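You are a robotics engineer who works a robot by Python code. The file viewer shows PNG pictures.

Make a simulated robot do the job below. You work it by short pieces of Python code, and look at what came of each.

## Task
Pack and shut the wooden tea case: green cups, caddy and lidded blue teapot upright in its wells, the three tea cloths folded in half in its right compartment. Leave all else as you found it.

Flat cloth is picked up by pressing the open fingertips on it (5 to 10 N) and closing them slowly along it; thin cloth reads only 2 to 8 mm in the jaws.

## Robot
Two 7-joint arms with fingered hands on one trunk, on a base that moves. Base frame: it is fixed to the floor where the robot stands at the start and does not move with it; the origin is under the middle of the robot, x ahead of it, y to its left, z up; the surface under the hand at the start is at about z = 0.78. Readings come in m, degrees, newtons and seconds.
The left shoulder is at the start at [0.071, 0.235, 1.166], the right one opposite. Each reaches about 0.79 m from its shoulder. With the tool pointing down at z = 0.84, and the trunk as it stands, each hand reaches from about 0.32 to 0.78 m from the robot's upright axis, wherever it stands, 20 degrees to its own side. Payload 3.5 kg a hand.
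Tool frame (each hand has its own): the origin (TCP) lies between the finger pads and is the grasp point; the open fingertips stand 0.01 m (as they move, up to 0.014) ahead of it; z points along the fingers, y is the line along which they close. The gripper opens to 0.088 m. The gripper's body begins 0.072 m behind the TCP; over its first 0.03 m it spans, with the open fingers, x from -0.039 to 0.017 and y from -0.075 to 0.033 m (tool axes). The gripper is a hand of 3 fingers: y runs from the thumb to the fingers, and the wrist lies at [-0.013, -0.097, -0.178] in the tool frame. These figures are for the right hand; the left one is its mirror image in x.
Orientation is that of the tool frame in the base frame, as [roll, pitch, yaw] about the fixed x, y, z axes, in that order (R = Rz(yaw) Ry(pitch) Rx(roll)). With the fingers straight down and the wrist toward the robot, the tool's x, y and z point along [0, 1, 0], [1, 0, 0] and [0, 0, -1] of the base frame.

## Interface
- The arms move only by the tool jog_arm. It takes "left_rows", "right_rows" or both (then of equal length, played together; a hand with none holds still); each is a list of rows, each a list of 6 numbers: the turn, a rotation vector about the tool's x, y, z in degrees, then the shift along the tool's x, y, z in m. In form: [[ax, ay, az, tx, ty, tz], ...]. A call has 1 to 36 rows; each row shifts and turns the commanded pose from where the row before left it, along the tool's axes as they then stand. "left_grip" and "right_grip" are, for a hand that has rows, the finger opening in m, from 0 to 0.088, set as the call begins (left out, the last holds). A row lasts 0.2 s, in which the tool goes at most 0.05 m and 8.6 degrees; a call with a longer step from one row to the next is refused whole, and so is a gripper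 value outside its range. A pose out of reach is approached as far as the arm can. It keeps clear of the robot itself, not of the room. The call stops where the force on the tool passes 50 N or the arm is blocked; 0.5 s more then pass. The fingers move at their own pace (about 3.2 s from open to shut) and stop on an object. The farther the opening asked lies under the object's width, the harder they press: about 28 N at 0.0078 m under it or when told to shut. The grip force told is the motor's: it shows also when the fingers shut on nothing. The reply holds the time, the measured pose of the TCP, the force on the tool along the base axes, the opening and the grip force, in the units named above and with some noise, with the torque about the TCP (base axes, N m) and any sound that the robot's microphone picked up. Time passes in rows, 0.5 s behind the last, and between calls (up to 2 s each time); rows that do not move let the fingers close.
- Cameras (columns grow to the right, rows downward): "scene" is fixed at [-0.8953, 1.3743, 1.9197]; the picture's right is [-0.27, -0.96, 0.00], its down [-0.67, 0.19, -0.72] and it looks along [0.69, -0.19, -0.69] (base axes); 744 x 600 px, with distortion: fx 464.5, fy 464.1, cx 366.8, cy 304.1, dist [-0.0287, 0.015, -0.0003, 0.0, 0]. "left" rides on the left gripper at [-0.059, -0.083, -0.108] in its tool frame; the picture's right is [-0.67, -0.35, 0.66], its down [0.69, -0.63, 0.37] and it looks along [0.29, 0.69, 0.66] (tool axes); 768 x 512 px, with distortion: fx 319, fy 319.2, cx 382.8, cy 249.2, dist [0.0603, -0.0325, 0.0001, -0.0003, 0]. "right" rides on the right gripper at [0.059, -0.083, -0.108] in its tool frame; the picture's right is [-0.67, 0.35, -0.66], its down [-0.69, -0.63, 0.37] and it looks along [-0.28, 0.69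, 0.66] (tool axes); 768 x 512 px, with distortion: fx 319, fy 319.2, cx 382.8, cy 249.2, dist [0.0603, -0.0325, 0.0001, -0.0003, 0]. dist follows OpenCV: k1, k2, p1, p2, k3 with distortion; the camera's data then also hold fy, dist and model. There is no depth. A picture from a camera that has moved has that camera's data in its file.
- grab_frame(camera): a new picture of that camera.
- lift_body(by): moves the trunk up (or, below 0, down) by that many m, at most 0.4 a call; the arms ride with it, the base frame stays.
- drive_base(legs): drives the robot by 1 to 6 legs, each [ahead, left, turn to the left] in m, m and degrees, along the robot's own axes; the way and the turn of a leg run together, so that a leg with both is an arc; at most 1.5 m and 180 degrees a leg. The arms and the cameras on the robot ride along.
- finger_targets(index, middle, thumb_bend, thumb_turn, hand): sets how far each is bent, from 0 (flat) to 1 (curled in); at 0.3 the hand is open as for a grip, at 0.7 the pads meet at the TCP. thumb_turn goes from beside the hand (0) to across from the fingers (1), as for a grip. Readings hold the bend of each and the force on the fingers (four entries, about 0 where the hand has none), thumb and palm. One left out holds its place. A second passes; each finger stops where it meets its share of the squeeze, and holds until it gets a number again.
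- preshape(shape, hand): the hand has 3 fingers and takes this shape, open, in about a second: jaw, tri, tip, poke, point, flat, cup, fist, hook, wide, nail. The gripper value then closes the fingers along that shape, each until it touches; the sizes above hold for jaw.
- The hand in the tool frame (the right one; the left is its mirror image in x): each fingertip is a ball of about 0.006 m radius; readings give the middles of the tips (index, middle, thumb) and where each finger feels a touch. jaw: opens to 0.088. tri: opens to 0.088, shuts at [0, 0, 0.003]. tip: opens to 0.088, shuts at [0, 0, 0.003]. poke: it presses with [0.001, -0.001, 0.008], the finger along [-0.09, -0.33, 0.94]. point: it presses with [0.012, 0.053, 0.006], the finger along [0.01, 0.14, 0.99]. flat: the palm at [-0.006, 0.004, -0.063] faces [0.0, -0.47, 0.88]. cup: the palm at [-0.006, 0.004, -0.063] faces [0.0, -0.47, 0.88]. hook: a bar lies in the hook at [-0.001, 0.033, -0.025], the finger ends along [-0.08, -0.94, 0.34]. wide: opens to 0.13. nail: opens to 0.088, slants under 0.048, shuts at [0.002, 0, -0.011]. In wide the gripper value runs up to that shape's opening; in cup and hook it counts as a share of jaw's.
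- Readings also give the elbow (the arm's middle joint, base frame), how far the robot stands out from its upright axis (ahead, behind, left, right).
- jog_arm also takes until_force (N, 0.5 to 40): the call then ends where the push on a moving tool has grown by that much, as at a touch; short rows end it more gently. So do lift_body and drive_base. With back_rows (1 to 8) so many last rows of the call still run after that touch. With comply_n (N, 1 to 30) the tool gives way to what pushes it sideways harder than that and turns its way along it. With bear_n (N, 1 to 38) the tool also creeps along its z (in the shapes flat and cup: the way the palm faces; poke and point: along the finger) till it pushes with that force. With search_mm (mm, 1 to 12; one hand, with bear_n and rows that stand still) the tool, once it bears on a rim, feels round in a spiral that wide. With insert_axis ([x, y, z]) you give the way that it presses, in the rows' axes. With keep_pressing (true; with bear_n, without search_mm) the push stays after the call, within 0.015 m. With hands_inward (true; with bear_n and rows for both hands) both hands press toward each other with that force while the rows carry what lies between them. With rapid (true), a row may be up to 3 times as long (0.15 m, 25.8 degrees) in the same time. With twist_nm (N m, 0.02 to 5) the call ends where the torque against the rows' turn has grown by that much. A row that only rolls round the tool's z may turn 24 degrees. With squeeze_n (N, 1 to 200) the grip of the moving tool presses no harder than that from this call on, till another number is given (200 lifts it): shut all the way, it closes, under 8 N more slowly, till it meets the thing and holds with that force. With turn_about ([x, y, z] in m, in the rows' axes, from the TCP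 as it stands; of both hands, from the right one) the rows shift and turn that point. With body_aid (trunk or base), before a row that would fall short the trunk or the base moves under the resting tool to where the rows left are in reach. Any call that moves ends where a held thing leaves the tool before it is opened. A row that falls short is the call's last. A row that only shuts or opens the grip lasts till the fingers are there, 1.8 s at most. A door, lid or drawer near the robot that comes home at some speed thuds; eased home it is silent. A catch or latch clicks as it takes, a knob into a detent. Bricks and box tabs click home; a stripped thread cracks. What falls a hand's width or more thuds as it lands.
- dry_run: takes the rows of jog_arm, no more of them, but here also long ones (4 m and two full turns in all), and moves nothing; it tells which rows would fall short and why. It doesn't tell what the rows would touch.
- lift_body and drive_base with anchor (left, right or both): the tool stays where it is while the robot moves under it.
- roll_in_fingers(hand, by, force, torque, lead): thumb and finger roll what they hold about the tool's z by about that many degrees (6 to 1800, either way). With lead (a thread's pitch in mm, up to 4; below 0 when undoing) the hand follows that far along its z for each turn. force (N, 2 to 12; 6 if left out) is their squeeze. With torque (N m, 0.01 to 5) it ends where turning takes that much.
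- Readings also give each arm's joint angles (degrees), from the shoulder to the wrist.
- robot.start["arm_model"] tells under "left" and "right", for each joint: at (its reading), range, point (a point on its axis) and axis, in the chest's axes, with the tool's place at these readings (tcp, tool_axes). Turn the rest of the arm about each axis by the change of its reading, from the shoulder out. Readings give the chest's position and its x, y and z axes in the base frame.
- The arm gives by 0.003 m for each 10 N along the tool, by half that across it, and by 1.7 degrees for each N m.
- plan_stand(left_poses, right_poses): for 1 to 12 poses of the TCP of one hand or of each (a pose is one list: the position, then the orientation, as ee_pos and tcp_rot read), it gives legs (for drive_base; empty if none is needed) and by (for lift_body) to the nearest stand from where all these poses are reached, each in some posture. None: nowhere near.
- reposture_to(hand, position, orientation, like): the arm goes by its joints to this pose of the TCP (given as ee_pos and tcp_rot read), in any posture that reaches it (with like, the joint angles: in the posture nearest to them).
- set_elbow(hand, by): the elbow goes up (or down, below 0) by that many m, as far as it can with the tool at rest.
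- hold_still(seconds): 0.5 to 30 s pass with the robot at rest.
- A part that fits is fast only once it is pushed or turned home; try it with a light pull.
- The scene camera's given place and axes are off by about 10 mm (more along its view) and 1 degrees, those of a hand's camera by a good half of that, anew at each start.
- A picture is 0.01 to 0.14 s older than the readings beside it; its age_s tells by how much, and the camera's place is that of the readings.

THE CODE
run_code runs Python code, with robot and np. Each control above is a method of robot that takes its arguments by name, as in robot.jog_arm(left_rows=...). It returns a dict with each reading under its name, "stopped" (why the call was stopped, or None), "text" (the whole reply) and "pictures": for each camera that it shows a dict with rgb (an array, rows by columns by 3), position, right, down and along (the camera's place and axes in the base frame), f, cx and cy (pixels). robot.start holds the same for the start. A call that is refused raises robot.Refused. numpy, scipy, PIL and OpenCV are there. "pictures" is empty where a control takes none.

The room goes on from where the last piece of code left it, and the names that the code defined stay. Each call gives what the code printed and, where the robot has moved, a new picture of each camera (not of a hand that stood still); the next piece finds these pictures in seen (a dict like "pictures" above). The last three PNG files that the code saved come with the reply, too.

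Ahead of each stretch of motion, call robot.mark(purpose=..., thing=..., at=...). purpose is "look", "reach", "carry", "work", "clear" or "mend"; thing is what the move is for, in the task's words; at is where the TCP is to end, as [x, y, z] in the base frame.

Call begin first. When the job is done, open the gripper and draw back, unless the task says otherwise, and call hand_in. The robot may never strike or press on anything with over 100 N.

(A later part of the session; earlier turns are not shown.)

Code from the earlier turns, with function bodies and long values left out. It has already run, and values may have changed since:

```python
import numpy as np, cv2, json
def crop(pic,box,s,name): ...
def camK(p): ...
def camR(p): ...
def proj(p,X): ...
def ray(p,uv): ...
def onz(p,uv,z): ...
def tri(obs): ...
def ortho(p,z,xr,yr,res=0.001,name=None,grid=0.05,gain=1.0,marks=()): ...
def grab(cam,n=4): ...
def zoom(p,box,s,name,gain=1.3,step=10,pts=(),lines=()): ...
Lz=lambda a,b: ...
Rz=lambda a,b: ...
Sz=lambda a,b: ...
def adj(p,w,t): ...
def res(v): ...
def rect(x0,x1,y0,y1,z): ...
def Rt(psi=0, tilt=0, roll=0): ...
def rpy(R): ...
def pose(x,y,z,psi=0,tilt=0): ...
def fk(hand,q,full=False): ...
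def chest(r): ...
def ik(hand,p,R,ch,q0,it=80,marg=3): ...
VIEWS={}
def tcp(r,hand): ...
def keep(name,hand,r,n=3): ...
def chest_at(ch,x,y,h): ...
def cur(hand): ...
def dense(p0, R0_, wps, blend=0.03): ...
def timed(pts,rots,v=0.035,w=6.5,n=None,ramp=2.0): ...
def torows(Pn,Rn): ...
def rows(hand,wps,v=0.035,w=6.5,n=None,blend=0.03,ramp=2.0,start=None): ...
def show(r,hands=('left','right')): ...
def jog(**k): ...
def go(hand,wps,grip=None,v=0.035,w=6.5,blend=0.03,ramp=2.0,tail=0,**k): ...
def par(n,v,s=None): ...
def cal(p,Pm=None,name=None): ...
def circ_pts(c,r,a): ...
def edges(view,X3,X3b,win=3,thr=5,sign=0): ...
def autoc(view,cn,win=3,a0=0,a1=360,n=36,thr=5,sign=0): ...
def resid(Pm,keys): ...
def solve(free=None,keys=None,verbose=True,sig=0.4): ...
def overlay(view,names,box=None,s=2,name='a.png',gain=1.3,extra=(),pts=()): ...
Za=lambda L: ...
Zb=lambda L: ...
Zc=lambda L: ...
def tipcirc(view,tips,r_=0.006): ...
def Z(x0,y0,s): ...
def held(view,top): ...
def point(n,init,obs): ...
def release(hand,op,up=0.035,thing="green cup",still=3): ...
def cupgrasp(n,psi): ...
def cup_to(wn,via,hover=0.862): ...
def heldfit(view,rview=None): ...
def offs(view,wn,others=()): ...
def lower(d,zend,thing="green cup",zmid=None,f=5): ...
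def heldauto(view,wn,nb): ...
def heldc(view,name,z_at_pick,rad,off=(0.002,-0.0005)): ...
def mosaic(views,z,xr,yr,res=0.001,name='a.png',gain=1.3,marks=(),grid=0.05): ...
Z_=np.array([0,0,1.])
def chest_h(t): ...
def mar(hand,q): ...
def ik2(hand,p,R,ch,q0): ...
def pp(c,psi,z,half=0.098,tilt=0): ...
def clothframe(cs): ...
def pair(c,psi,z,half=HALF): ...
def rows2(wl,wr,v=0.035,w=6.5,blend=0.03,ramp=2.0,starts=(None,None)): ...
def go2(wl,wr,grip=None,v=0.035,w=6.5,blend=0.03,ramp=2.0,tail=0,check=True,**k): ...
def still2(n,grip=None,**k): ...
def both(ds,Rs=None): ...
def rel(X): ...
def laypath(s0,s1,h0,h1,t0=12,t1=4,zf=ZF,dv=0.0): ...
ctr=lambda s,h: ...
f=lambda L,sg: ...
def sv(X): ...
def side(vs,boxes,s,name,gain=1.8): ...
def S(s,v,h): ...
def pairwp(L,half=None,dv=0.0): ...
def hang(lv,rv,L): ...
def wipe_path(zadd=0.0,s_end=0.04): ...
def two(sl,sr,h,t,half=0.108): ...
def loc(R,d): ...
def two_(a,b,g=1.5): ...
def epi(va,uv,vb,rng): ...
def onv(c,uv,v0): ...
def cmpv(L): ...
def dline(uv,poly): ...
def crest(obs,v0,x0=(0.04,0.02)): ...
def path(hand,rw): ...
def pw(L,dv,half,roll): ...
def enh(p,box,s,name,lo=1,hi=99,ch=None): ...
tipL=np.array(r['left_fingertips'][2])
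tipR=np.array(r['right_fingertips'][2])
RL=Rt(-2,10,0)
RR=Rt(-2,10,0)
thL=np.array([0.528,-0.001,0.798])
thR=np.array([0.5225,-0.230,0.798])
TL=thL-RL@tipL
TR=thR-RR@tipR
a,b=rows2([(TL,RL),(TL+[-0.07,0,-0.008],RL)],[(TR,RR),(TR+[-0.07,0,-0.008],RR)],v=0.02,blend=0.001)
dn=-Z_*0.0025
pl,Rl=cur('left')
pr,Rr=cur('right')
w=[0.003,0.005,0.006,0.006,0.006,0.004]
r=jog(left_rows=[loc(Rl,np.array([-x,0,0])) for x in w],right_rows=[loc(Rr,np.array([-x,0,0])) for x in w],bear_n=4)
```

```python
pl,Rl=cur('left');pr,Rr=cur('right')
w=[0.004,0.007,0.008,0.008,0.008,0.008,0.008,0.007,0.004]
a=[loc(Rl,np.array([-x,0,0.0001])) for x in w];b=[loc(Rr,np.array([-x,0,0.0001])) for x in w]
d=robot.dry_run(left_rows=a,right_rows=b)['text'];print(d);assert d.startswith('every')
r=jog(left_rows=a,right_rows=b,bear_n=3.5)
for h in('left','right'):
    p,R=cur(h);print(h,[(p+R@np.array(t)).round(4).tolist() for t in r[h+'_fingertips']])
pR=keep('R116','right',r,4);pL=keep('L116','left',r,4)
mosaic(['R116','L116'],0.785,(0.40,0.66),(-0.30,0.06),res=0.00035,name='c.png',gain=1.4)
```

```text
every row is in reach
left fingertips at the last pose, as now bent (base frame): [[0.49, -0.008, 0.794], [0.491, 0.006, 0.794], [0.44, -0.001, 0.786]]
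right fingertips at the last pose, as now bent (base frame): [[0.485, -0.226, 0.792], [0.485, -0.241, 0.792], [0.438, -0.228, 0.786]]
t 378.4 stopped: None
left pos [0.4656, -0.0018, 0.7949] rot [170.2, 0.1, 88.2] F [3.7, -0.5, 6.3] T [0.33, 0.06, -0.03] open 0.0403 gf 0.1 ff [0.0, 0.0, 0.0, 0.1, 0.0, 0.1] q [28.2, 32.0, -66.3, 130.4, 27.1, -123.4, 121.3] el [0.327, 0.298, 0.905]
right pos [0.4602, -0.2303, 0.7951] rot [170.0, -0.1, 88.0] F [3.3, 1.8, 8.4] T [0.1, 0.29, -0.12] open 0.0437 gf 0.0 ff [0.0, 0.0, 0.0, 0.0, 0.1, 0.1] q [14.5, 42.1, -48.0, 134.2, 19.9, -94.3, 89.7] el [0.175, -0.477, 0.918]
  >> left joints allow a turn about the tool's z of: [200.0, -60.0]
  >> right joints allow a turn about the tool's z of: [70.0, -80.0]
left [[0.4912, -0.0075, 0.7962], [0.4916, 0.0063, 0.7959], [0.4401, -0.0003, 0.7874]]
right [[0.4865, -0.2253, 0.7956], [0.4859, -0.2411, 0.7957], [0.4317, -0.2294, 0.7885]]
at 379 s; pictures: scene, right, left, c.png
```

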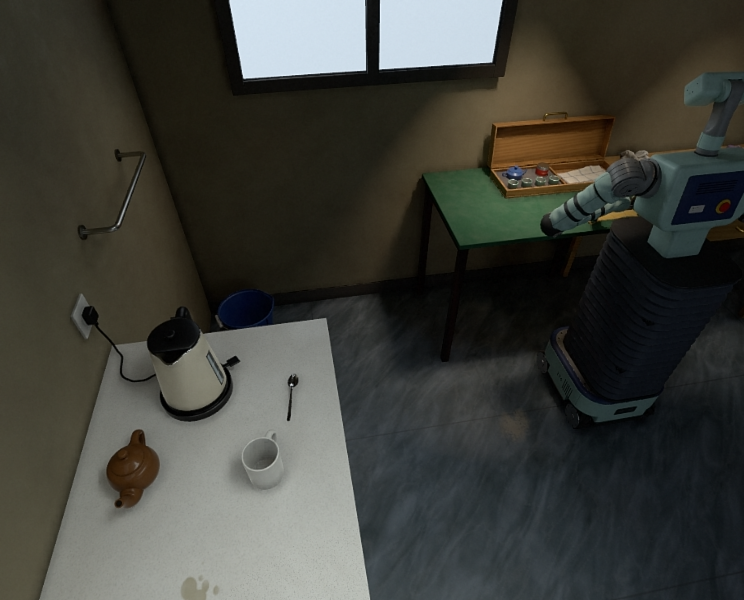

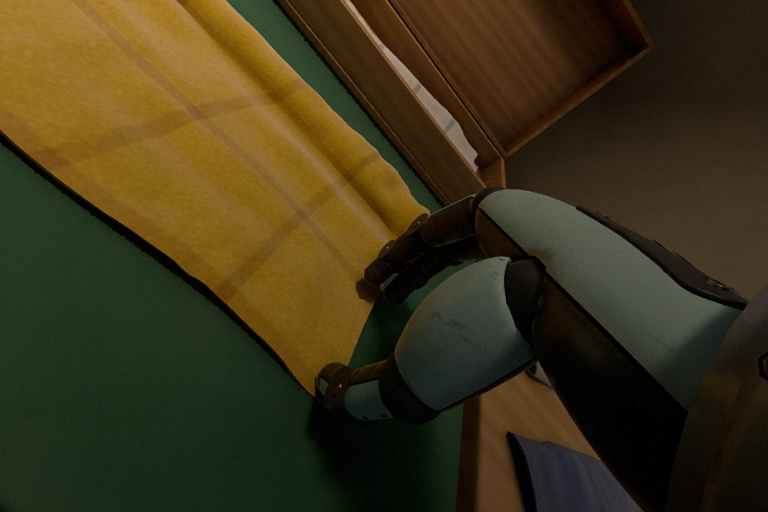

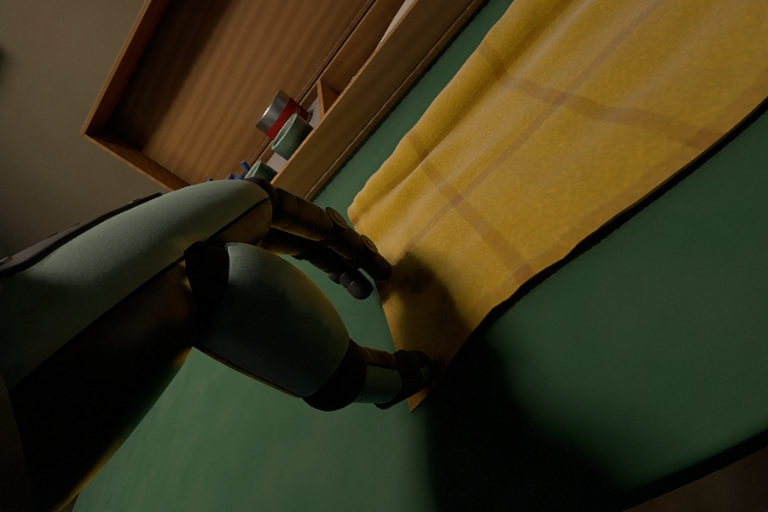

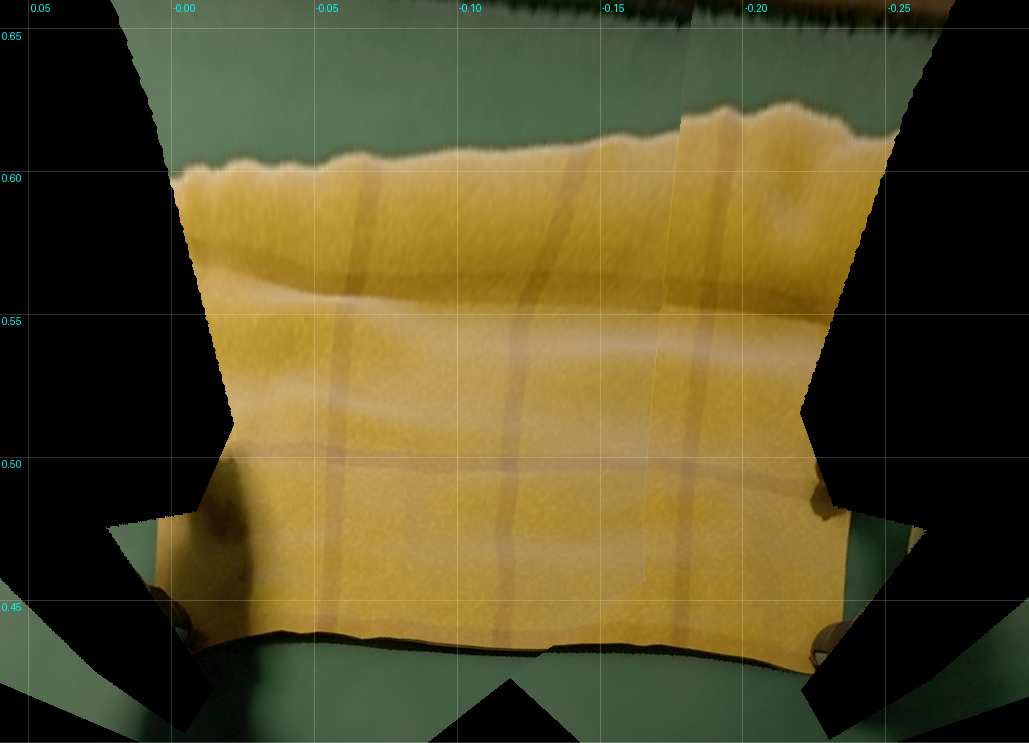

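```python
pl,Rl=cur('left');pr,Rr=cur('right')
RL=Rt(-1,1,0);RR=Rt(-2,1,0)
TL=np.array([0.4655,-0.019,0.7955]);TR=np.array([0.4605,-0.212,0.7955])
robot.mark(purpose='mend',thing='yellow tea cloth',at=[float(x) for x in TR])
wl=[(pl+[0,-0.001,0.010],Rt(-2,8,0),0.005),(TL+[0,0.001,0.009],RL,0.005),(TL,RL)]
wr=[(pr+[0,0.001,0.010],Rt(-2,8,0),0.005),(TR+[0,-0.001,0.009],RR,0.005),(TR,RR)]
r=go2(wl,wr,grip=0.036,v=0.008,w=3)
for h in('left','right'):
    p,R=cur(h);print(h,[(p+R@np.array(t)).round(4).tolist() for t in r[h+'_fingertips']])
pR=keep('R117','right',r,4);pL=keep('L117','left',r,4)
zoom(pR,(220,220,460,460),4,'a.png',gain=1.6,step=20)
zoom(pL,(308,220,548,460),4,'b.png',gain=1.8,step=20)
```

```text
t 380.3 stopped: None
left pos [0.4639, -0.0195, 0.7925] rot [178.6, -0.2, 89.0] F [1.1, -0.7, 1.4] T [0.06, 0.28, 0.08] open 0.0354 gf 0.1 ff [0.0, 0.1, 0.0, 0.0, 0.1, 0.1] q [27.9, 25.9, -59.6, 127.0, 38.8, -128.9, 119.3] el [0.325, 0.27, 0.893]
right pos [0.4597, -0.2125, 0.7928] rot [179.0, 0.2, 88.1] F [0.2, 2.0, 0.6] T [-0.05, 0.18, -0.11] open 0.0352 gf 0.0 ff [0.0, 0.1, 0.0, 0.0, 0.1, 0.1] q [17.6, 35.2, -44.7, 131.6, 34.7, -106.5, 88.7] el [0.196, -0.448, 0.902]
  >> left joints allow a turn about the tool's z of: [100.0, -40.0]
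  >> right joints allow a turn about the tool's z of: [60.0, -320.0]
left [[0.4881, -0.0242, 0.7905], [0.4881, -0.0114, 0.7901], [0.4402, -0.0189, 0.789]]
right [[0.4844, -0.2081, 0.7888], [0.484, -0.2236, 0.7893], [0.4348, -0.2109, 0.7884]]
at 380 s; pictures: scene, right, left, a.png, b.png
```

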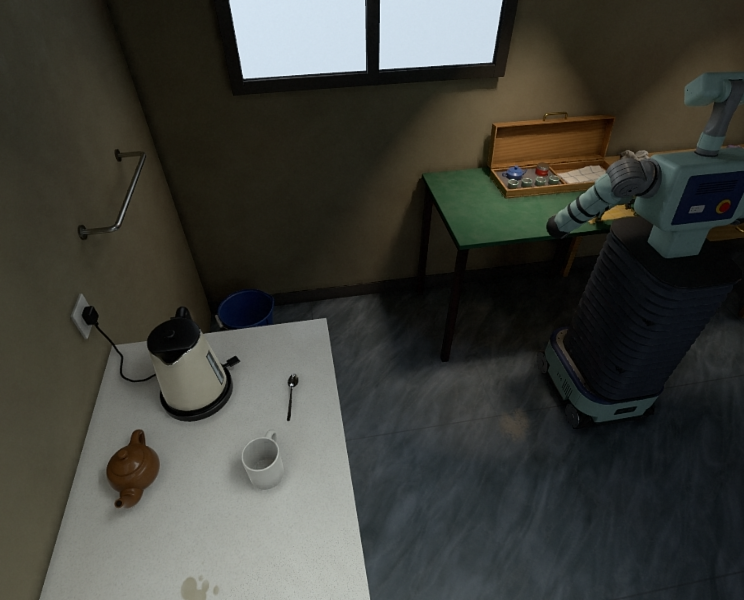

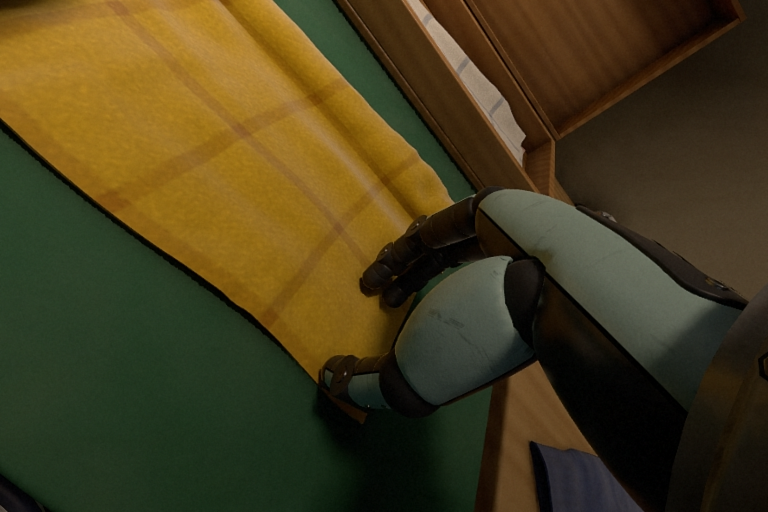

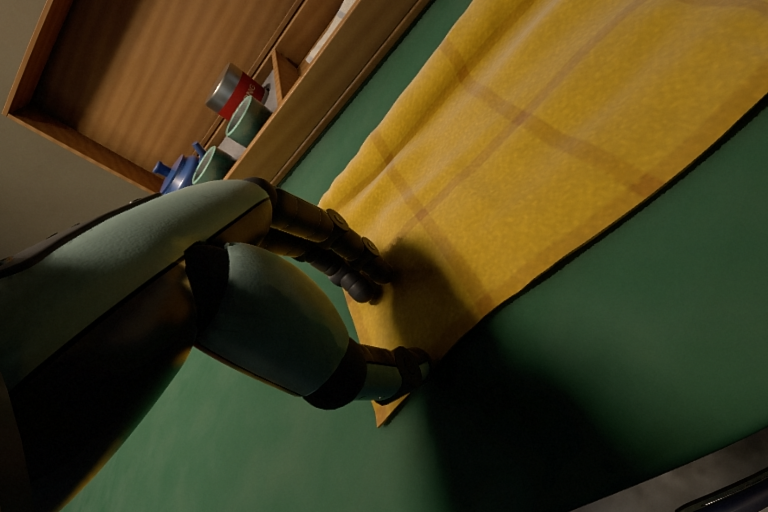

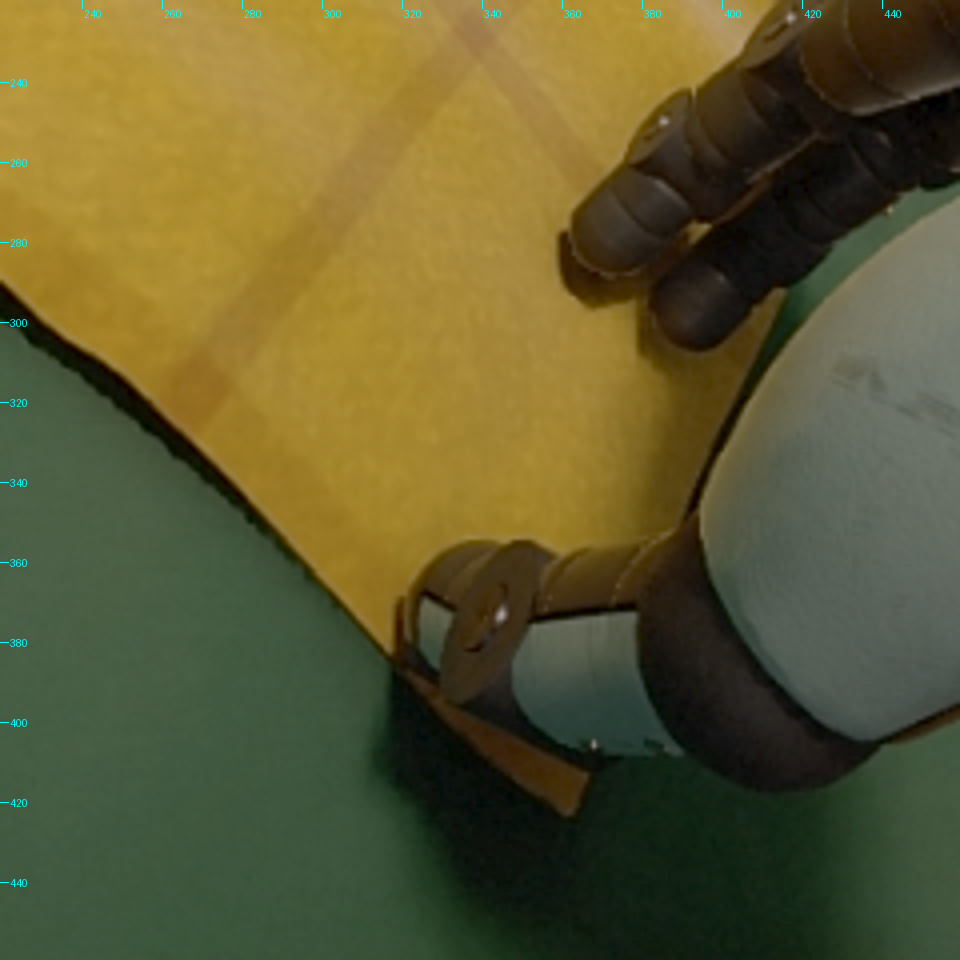

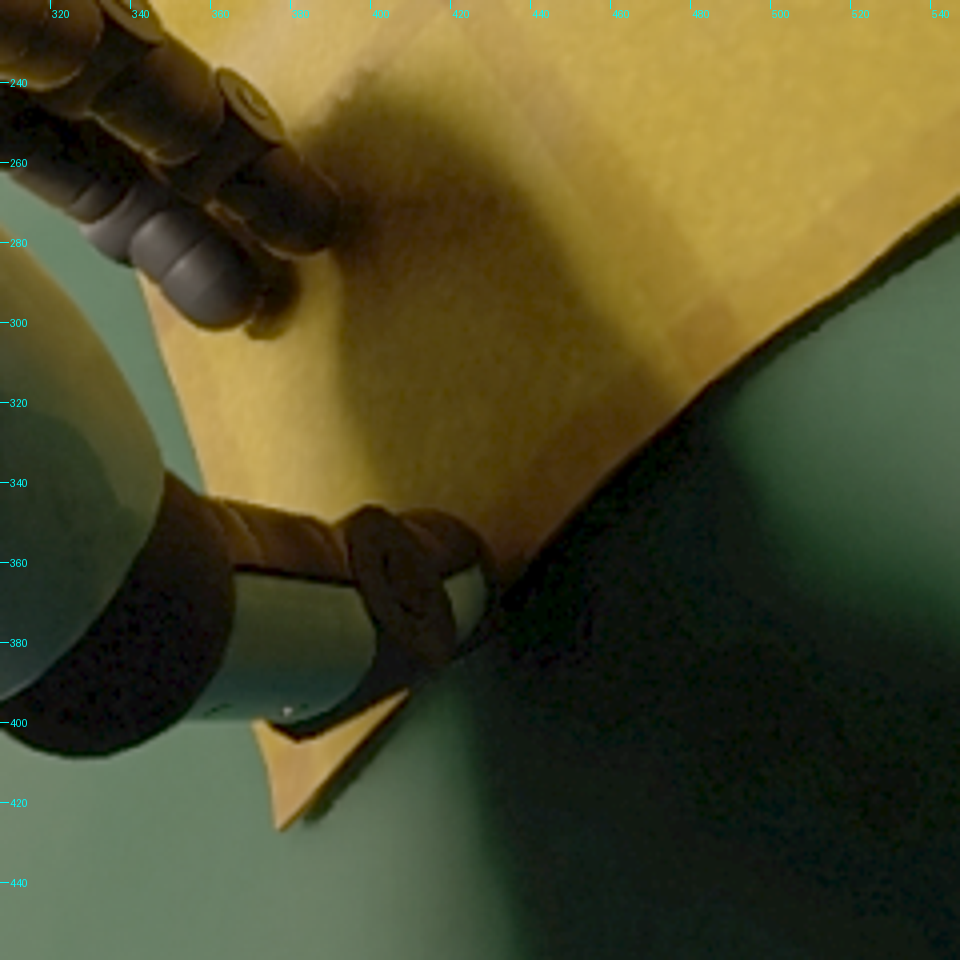

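```python
r=still2(3,bear_n=7)
for h in('left','right'):
    p,R=cur(h);print(h,[(p+R@np.array(t)).round(4).tolist() for t in r[h+'_fingertips']])
r=still2(11,grip=0.0015,bear_n=7,squeeze_n=14)
for h in('left','right'):
    p,R=cur(h);print(h,[(p+R@np.array(t)).round(4).tolist() for t in r[h+'_fingertips']])
pR=keep('R118','right',r,4);pL=keep('L118','left',r,4)
zoom(pR,(220,220,460,460),4,'a.png',gain=1.6,step=20)
zoom(pL,(308,220,548,460),4,'b.png',gain=1.8,step=20)
```

```text
t 381.4 stopped: None
left pos [0.4637, -0.0198, 0.7906] rot [178.7, -0.2, 89.0] F [0.7, -1.1, 6.9] T [0.29, 0.23, 0.06] open 0.0359 gf 0.0 ff [0.0, 0.0, 0.0, 0.0, 0.0, 0.1] q [28.0, 25.9, -59.8, 126.5, 38.7, -128.2, 119.1] el [0.326, 0.27, 0.894]
right pos [0.459, -0.2123, 0.7908] rot [179.1, 0.2, 88.1] F [-1.2, 1.6, 7.8] T [-0.12, 0.25, -0.1] open 0.0352 gf 0.1 ff [0.1, 0.0, 0.0, 0.0, 0.1, 0.0] q [17.6, 35.2, -44.8, 131.2, 34.4, -105.9, 88.5] el [0.196, -0.448, 0.902]
  >> left_mean force: [0.87, -1.14, 3.65]
  >> right_mean force: [-0.78, 2.07, 5.83]
  >> left joints allow a turn about the tool's z of: [100.0, -40.0]
  >> right joints allow a turn about the tool's z of: [60.0, -320.0]
left [[0.4879, -0.0245, 0.7885], [0.4879, -0.0117, 0.7882], [0.4396, -0.0197, 0.7887]]
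right [[0.4837, -0.2079, 0.7868], [0.4833, -0.2234, 0.7872], [0.4339, -0.211, 0.7884]]
t 384.2 stopped: stopped in row 2 (left hand): the held thing left the tool; the commanded pose is now the measured one
left pos [0.4639, -0.0198, 0.7896] rot [178.6, -0.2, 89.0] F [-2.7, -2.3, 0.3] T [0.33, -0.35, 0.05] open 0.0 gf 13.7 ff [0.0, 0.0, 0.0, 0.1, 0.1, 0.0] q [27.9, 25.9, -59.9, 126.5, 38.3, -128.0, 119.0] el [0.325, 0.27, 0.893]
right pos [0.4592, -0.2116, 0.7902] rot [179.0, 0.2, 88.1] F [-2.1, 0.1, 3.1] T [0.26, -0.01, 0.03] open 0.0 gf 14.0 ff [0.0, 0.0, 0.0, 0.0, 0.0, 0.0] q [17.5, 35.1, -44.9, 131.2, 34.1, -105.9, 88.5] el [0.195, -0.447, 0.901]
  >> left_mean force: [-3.11, -2.19, 4.66]
  >> right_mean force: [-1.85, 1.78, 7.45]
  >> left joints allow a turn about the tool's z of: [100.0, -40.0]
  >> right joints allow a turn about the tool's z of: [60.0, -320.0]
  >> stopped in row 2 (left hand): the held thing left the tool; the commanded pose is now the measured one
left [[0.4588, -0.0249, 0.7888], [0.4581, -0.0105, 0.7889], [0.4538, -0.0191, 0.7892]]
right [[0.4559, -0.2067, 0.7884], [0.4547, -0.2215, 0.7875], [0.4465, -0.2108, 0.7881]]
at 384 s; pictures: scene, right, left, a.png, b.png
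```

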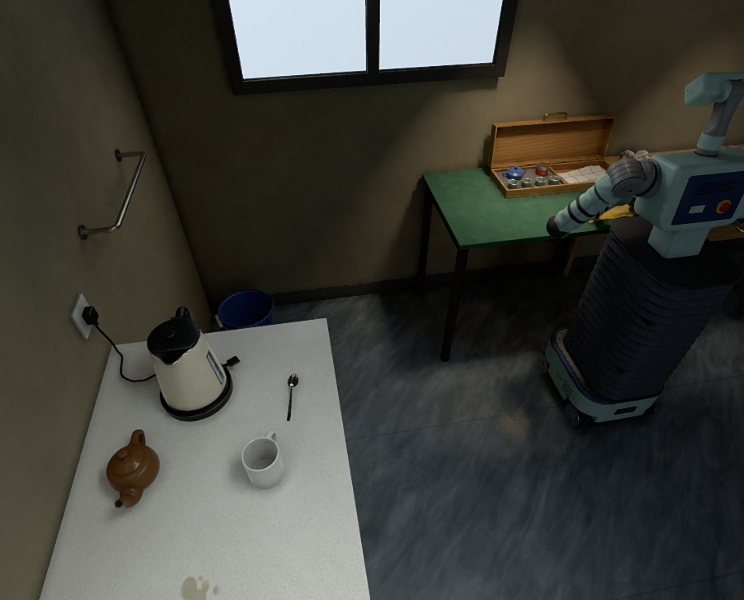

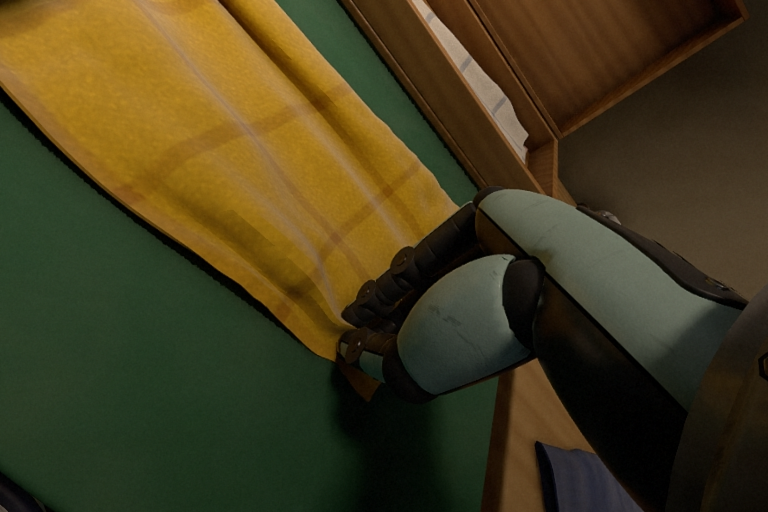

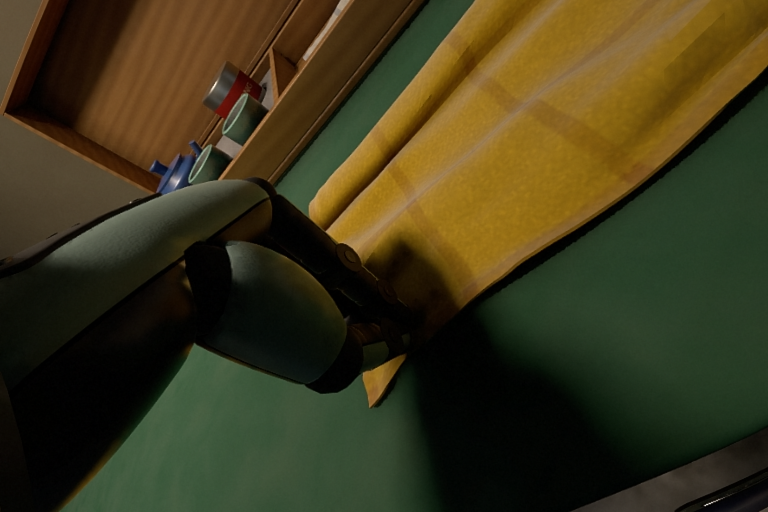

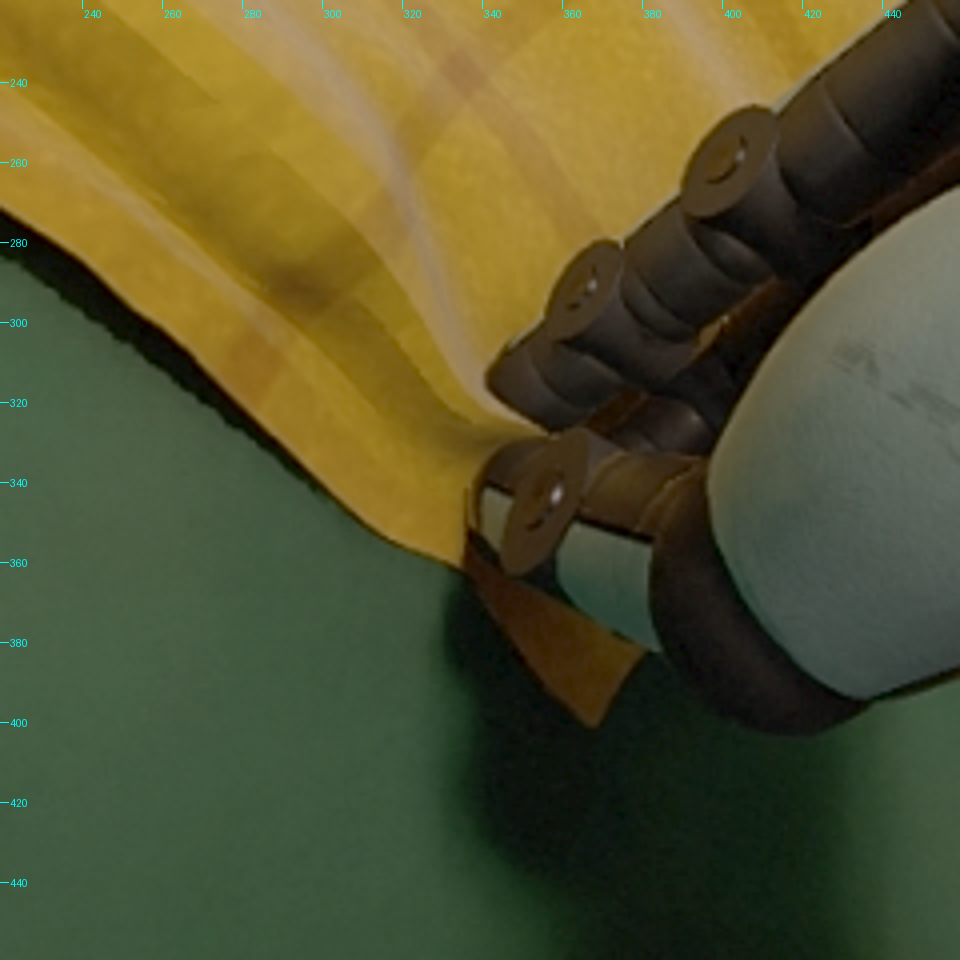

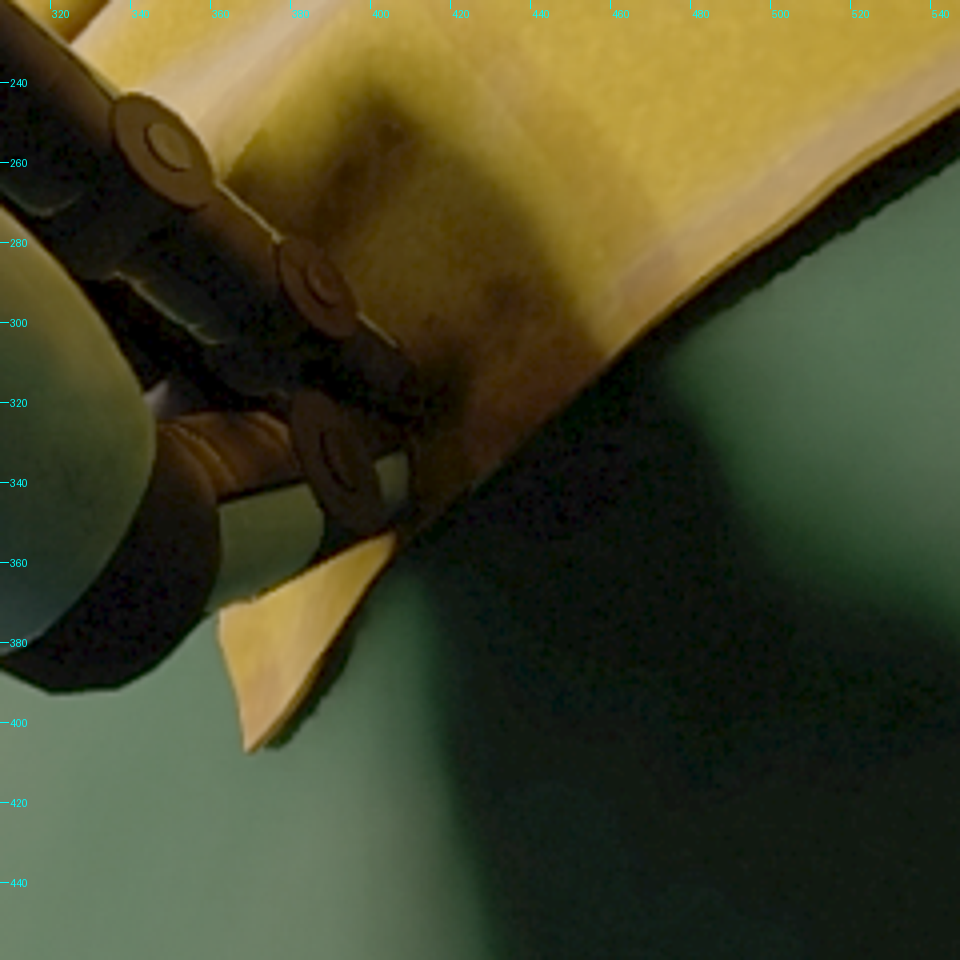

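```python
wl,wr=both([np.array([0.004,0,0.02])])
r=go2(wl,wr,v=0.008)
print(r['left_fingertips'],r['right_fingertips'])
pR=keep('R119','right',r,4);pL=keep('L119','left',r,4)
zoom(pR,(220,220,460,460),4,'a.png',gain=1.6,step=20)
zoom(pL,(308,220,548,460),4,'b.png',gain=2.0,step=20)
```

```text
t 385.9 stopped: None
left pos [0.4676, -0.0199, 0.8098] rot [178.6, -0.2, 89.0] F [-0.6, 1.3, 0.8] T [-0.11, 0.07, -0.32] open 0.0014 gf 0.0 ff [0.0, 0.1, 0.0, 0.0, 0.0, 0.1] q [27.2, 23.9, -56.3, 128.7, 41.4, -133.1, 118.0] el [0.322, 0.261, 0.889]
right pos [0.4636, -0.2119, 0.8098] rot [178.9, 0.2, 88.1] F [-2.2, -0.1, -1.3] T [0.13, -0.31, -0.14] open 0.0 gf 13.5 ff [0.0, 0.0, 0.0, 0.0, 0.1, 0.0] q [18.4, 33.7, -42.2, 133.3, 38.3, -111.0, 88.7] el [0.202, -0.442, 0.899]
  >> left joints allow a turn about the tool's z of: [340.0, -40.0]
  >> right joints allow a turn about the tool's z of: [60.0, -310.0]
[[-0.0044, 0.0006, 0.0021], [0.0092, -0.0003, 0.002], [0.0009, -0.0077, 0.0015]] [[0.0048, -0.0019, 0.0026], [-0.01, -0.0042, 0.0027], [0.0, -0.0122, 0.0019]]
at 386 s; pictures: scene, right, left, a.png, b.png
```

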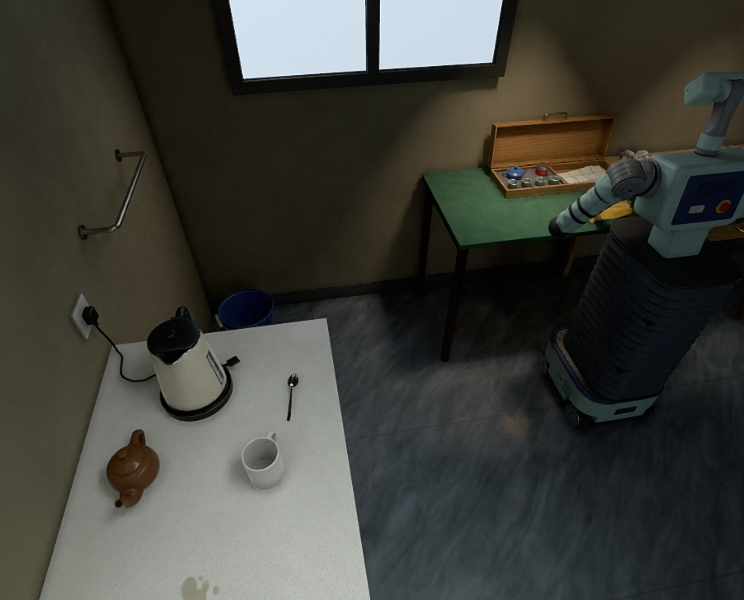

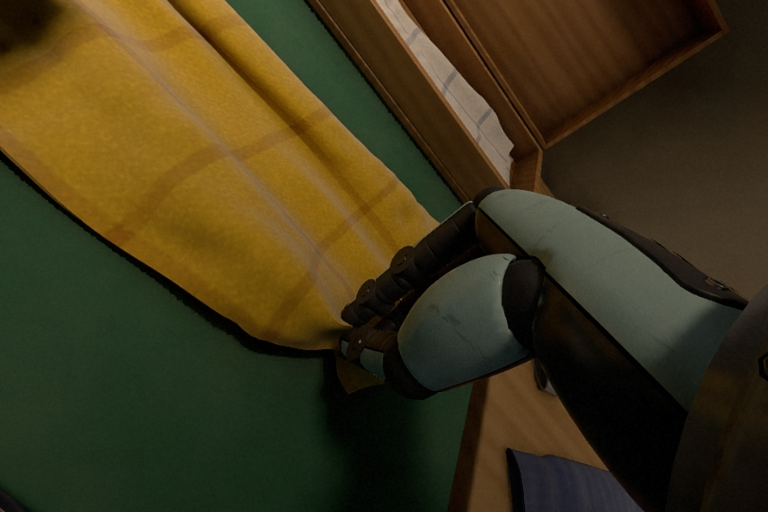

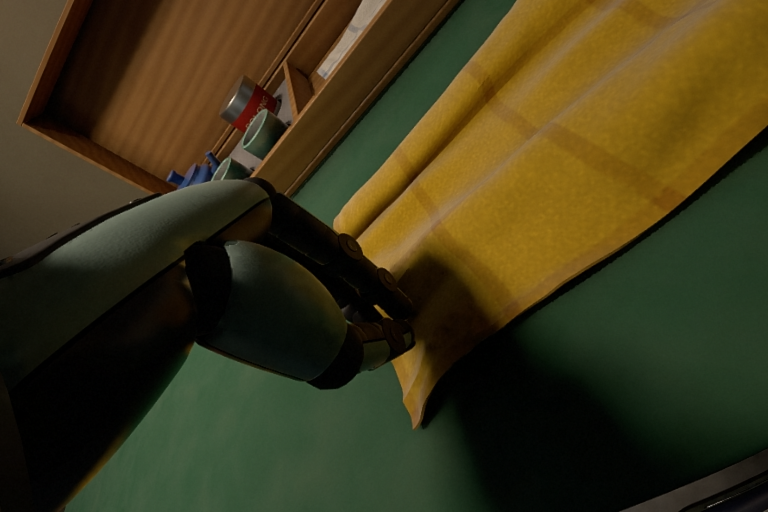

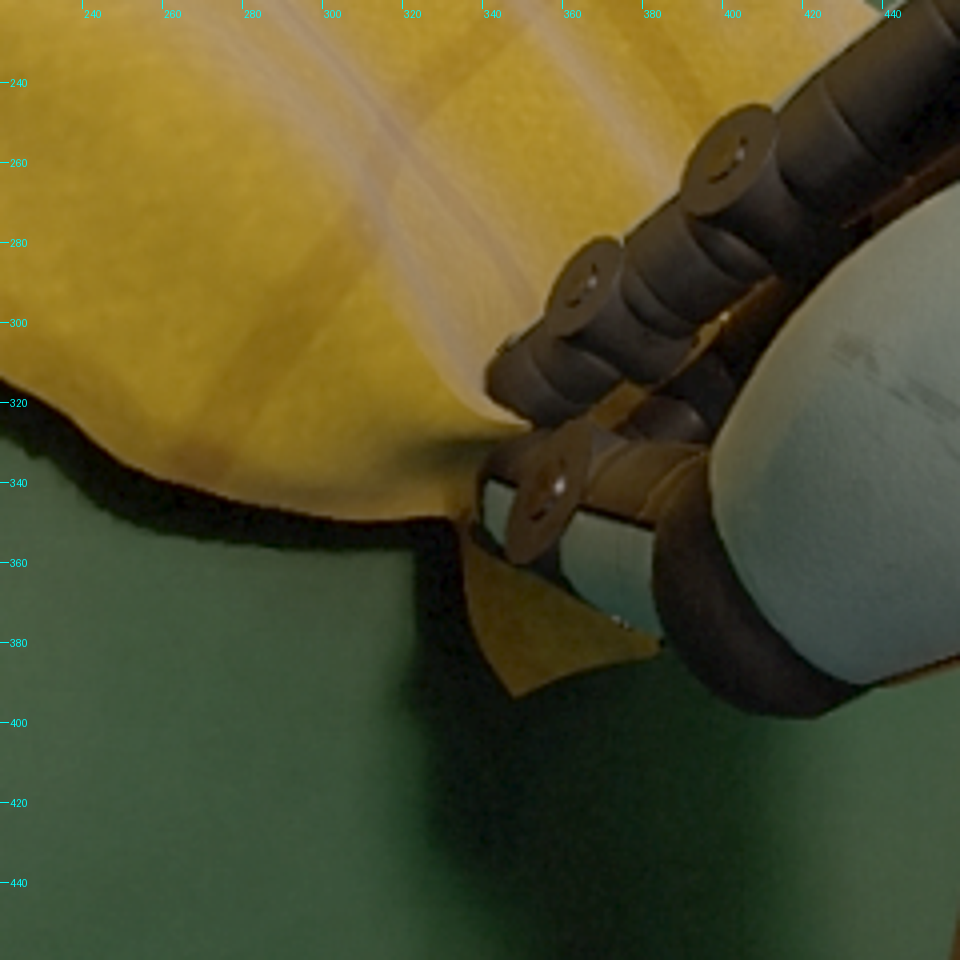

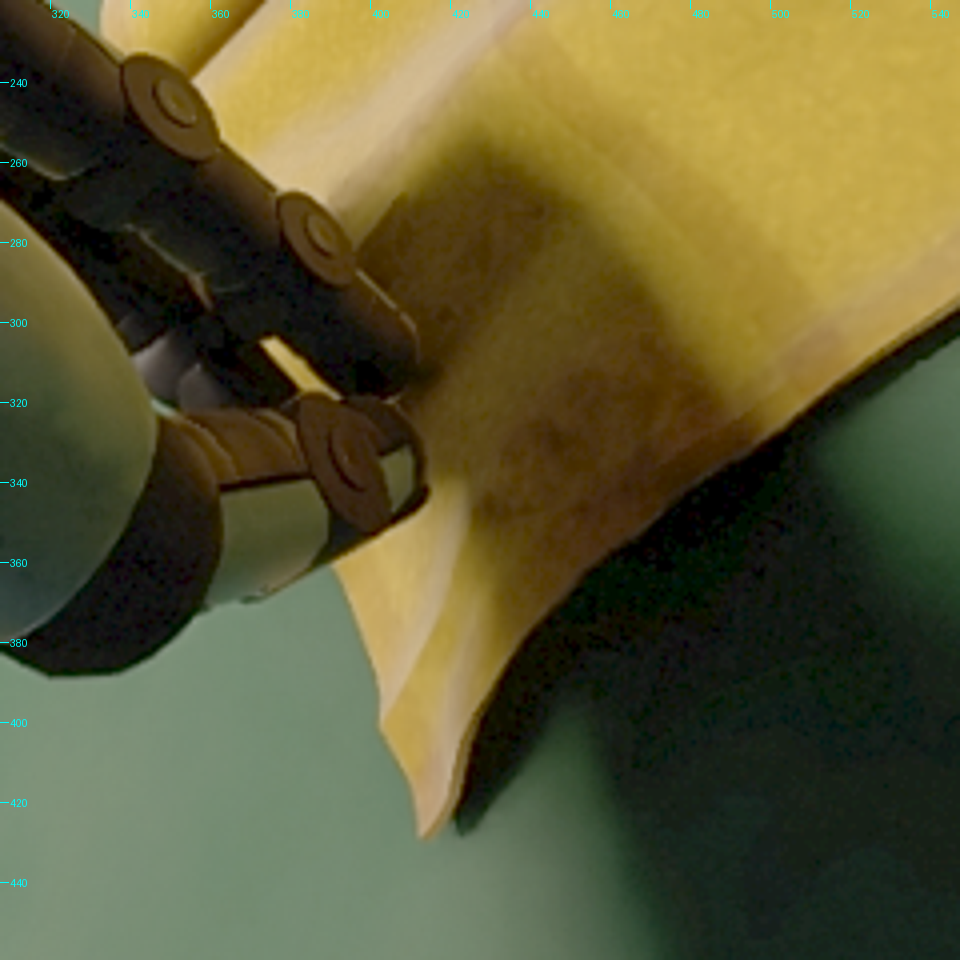

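```python
hang2=lambda L:[print(n,tri([(cal('L119'),a_),(cal('R119'),b_)])[0].round(4),np.abs(tri([(cal('L119'),a_),(cal('R119'),b_)])[1]).max()) for n,a_,b_ in L]
hang2([('cross L',(437,223),(95,20)),('cross mid',(545,130),(222,148)),('edge mid',(678,203),(117,244)),('edge Lstripe',(500,328),(-20,125))])
mosaic(['R119','L119'],0.786,(0.40,0.66),(-0.30,0.06),res=0.00035,name='c.png',gain=1.5)
print(onz(cal('L119'),(414,429),0.786),onz(cal('L119'),(440,375),0.787))
```

```text
cross L [ 0.4917 -0.0614  0.8032] 0.9
cross mid [ 0.4897 -0.1196  0.7992] 1.6
edge mid [ 0.4387 -0.1228  0.7829] 1.3
edge Lstripe [ 0.4638 -0.0413  0.7368] 1.6
[[0.4324 0.0041 0.786 ]] [[ 0.4423 -0.0186  0.787 ]]
at 386 s; pictures: c.png
```

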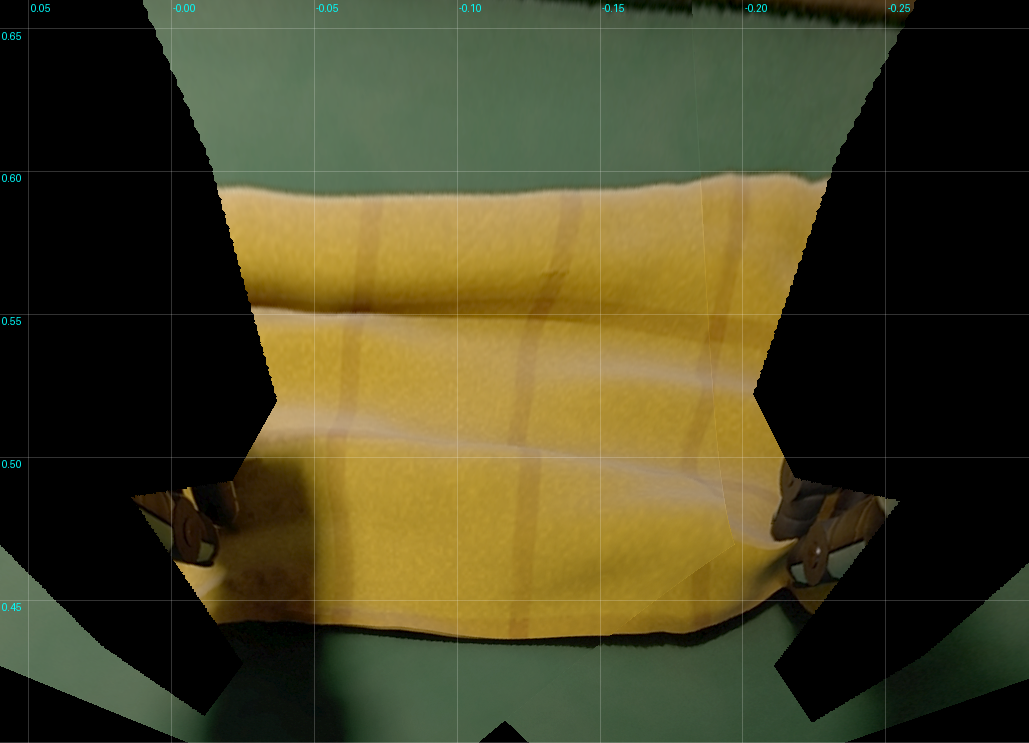

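```python
pl,Rl=cur('left')
RL=Rt(-1,-1,0);TL=np.array([0.4745,-0.018,0.7935])
robot.mark(purpose='mend',thing='yellow tea cloth',at=[float(x) for x in TL])
d=TL-pl
a=[loc(Rl,np.array([0.003,0.001,0.004])),loc(Rl,np.array([0.004,0.001,0.003])),[0]*6]
a+=rows('left',[(TL,RL)],v=0.007,start=(pl+[0.007,0.002,0.007],Rl))
r=jog(left_rows=a,left_grip=0.038)
r=jog(left_rows=[[0]*6]*3,bear_n=8)
p,R=cur('left');print([(p+R@np.array(t)).round(4).tolist() for t in r['left_fingertips']])
pL=keep('L120','left',r,4)
zoom(pL,(308,200,568,460),4,'b.png',gain=2.0,step=20)
```

```text
t 388.0 stopped: None
left pos [0.4747, -0.0175, 0.793] rot [-179.2, 0.1, 89.0] F [-0.7, -0.7, 1.3] T [0.22, -0.08, 0.0] open 0.0375 gf 0.0 ff [0.1, 0.0, 0.0, 0.0, 0.1, 0.0] q [28.5, 26.0, -56.6, 125.7, 42.0, -127.4, 116.9] el [0.33, 0.27, 0.896]
  >> left joints allow a turn about the tool's z of: [330.0, -40.0]
t 388.9 stopped: None
left pos [0.4749, -0.0177, 0.7911] rot [-179.3, 0.1, 89.1] F [-0.4, -0.8, 8.2] T [0.36, -0.19, -0.05] open 0.0377 gf 0.0 ff [0.0, 0.1, 0.0, 0.0, 0.0, 0.0] q [28.5, 26.0, -56.8, 125.2, 41.5, -126.8, 116.8] el [0.33, 0.27, 0.896]
  >> left_mean force: [0.37, -0.63, 3.98]
  >> right_mean force: [-2.24, -0.13, -1.29]
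  >> left joints allow a turn about the tool's z of: [330.0, -40.0]
[[0.4987, -0.0229, 0.7882], [0.5001, -0.0081, 0.7881], [0.4486, -0.0178, 0.7889]]
at 389 s; pictures: scene, left, b.png
```

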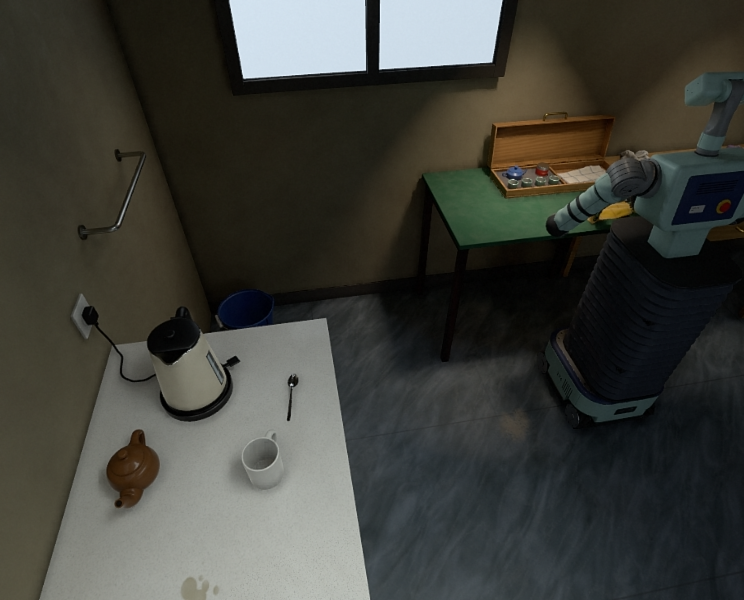

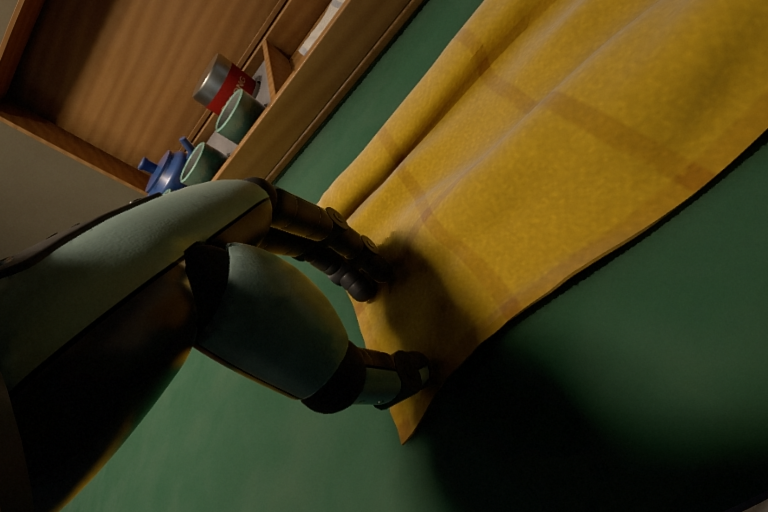

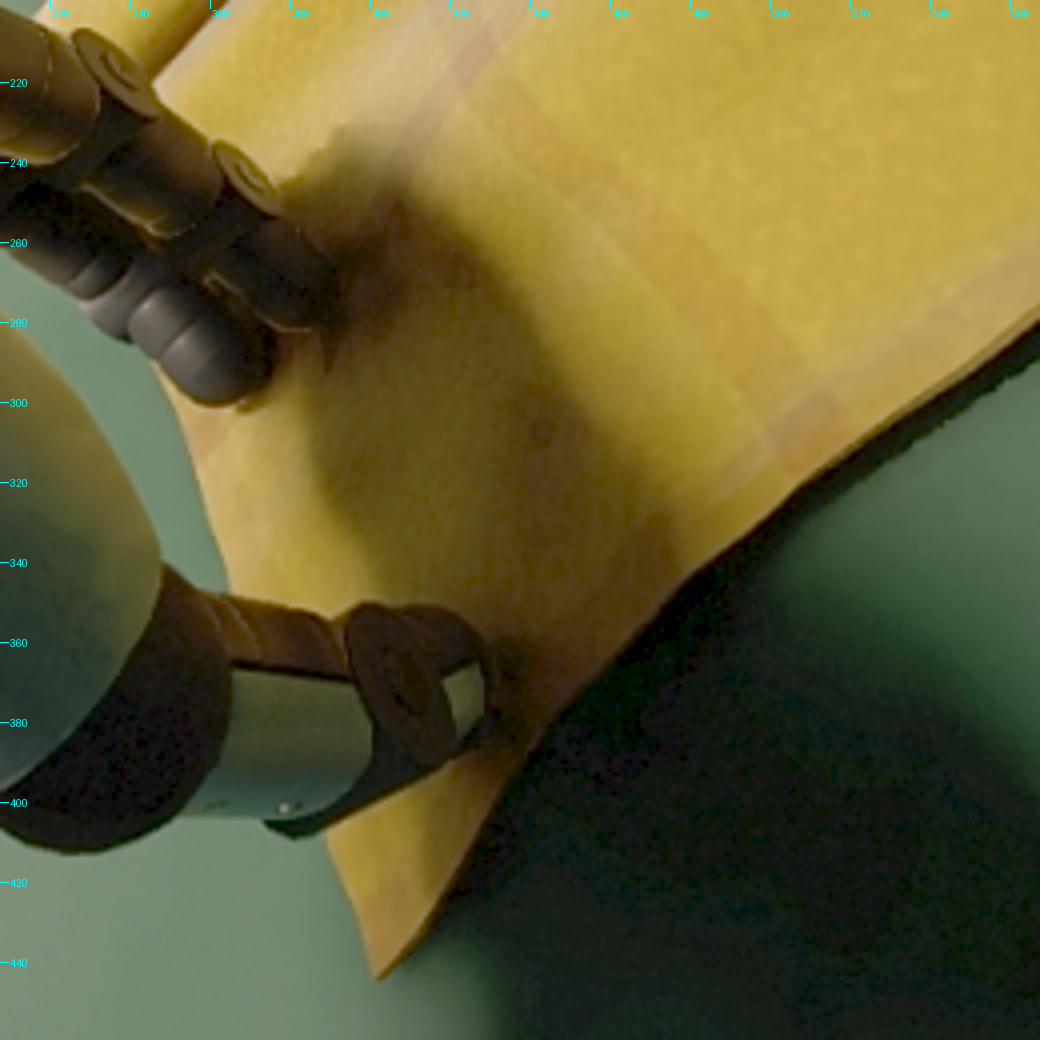

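```python
r=jog(left_rows=[[0]*6]*11,left_grip=0.0015,bear_n=8,squeeze_n=14)
p,R=cur('left');print([(p+R@np.array(t)).round(4).tolist() for t in r['left_fingertips']])
pL=keep('L121','left',r,4)
zoom(pL,(308,200,568,460),4,'b.png',gain=2.0,step=20)
```

```text
t 393.5 stopped: None
left pos [0.476, -0.0175, 0.7895] rot [-179.2, 0.0, 89.2] F [1.8, 1.4, 7.6] T [0.05, -0.17, -0.03] open 0.0 gf 14.3 ff [0.1, 0.0, 0.0, 0.1, 0.1, 0.0] q [28.6, 26.1, -56.8, 124.9, 41.5, -126.5, 116.7] el [0.33, 0.27, 0.896]
  >> left_mean force: [2.03, 0.46, 7.04]
  >> right_mean force: [-2.24, -0.18, -1.29]
  >> left joints allow a turn about the tool's z of: [330.0, -40.0]
[[0.4789, -0.0237, 0.7865], [0.4886, -0.0082, 0.7869], [0.4847, -0.0156, 0.7902]]
at 394 s; pictures: scene, left, b.png
```

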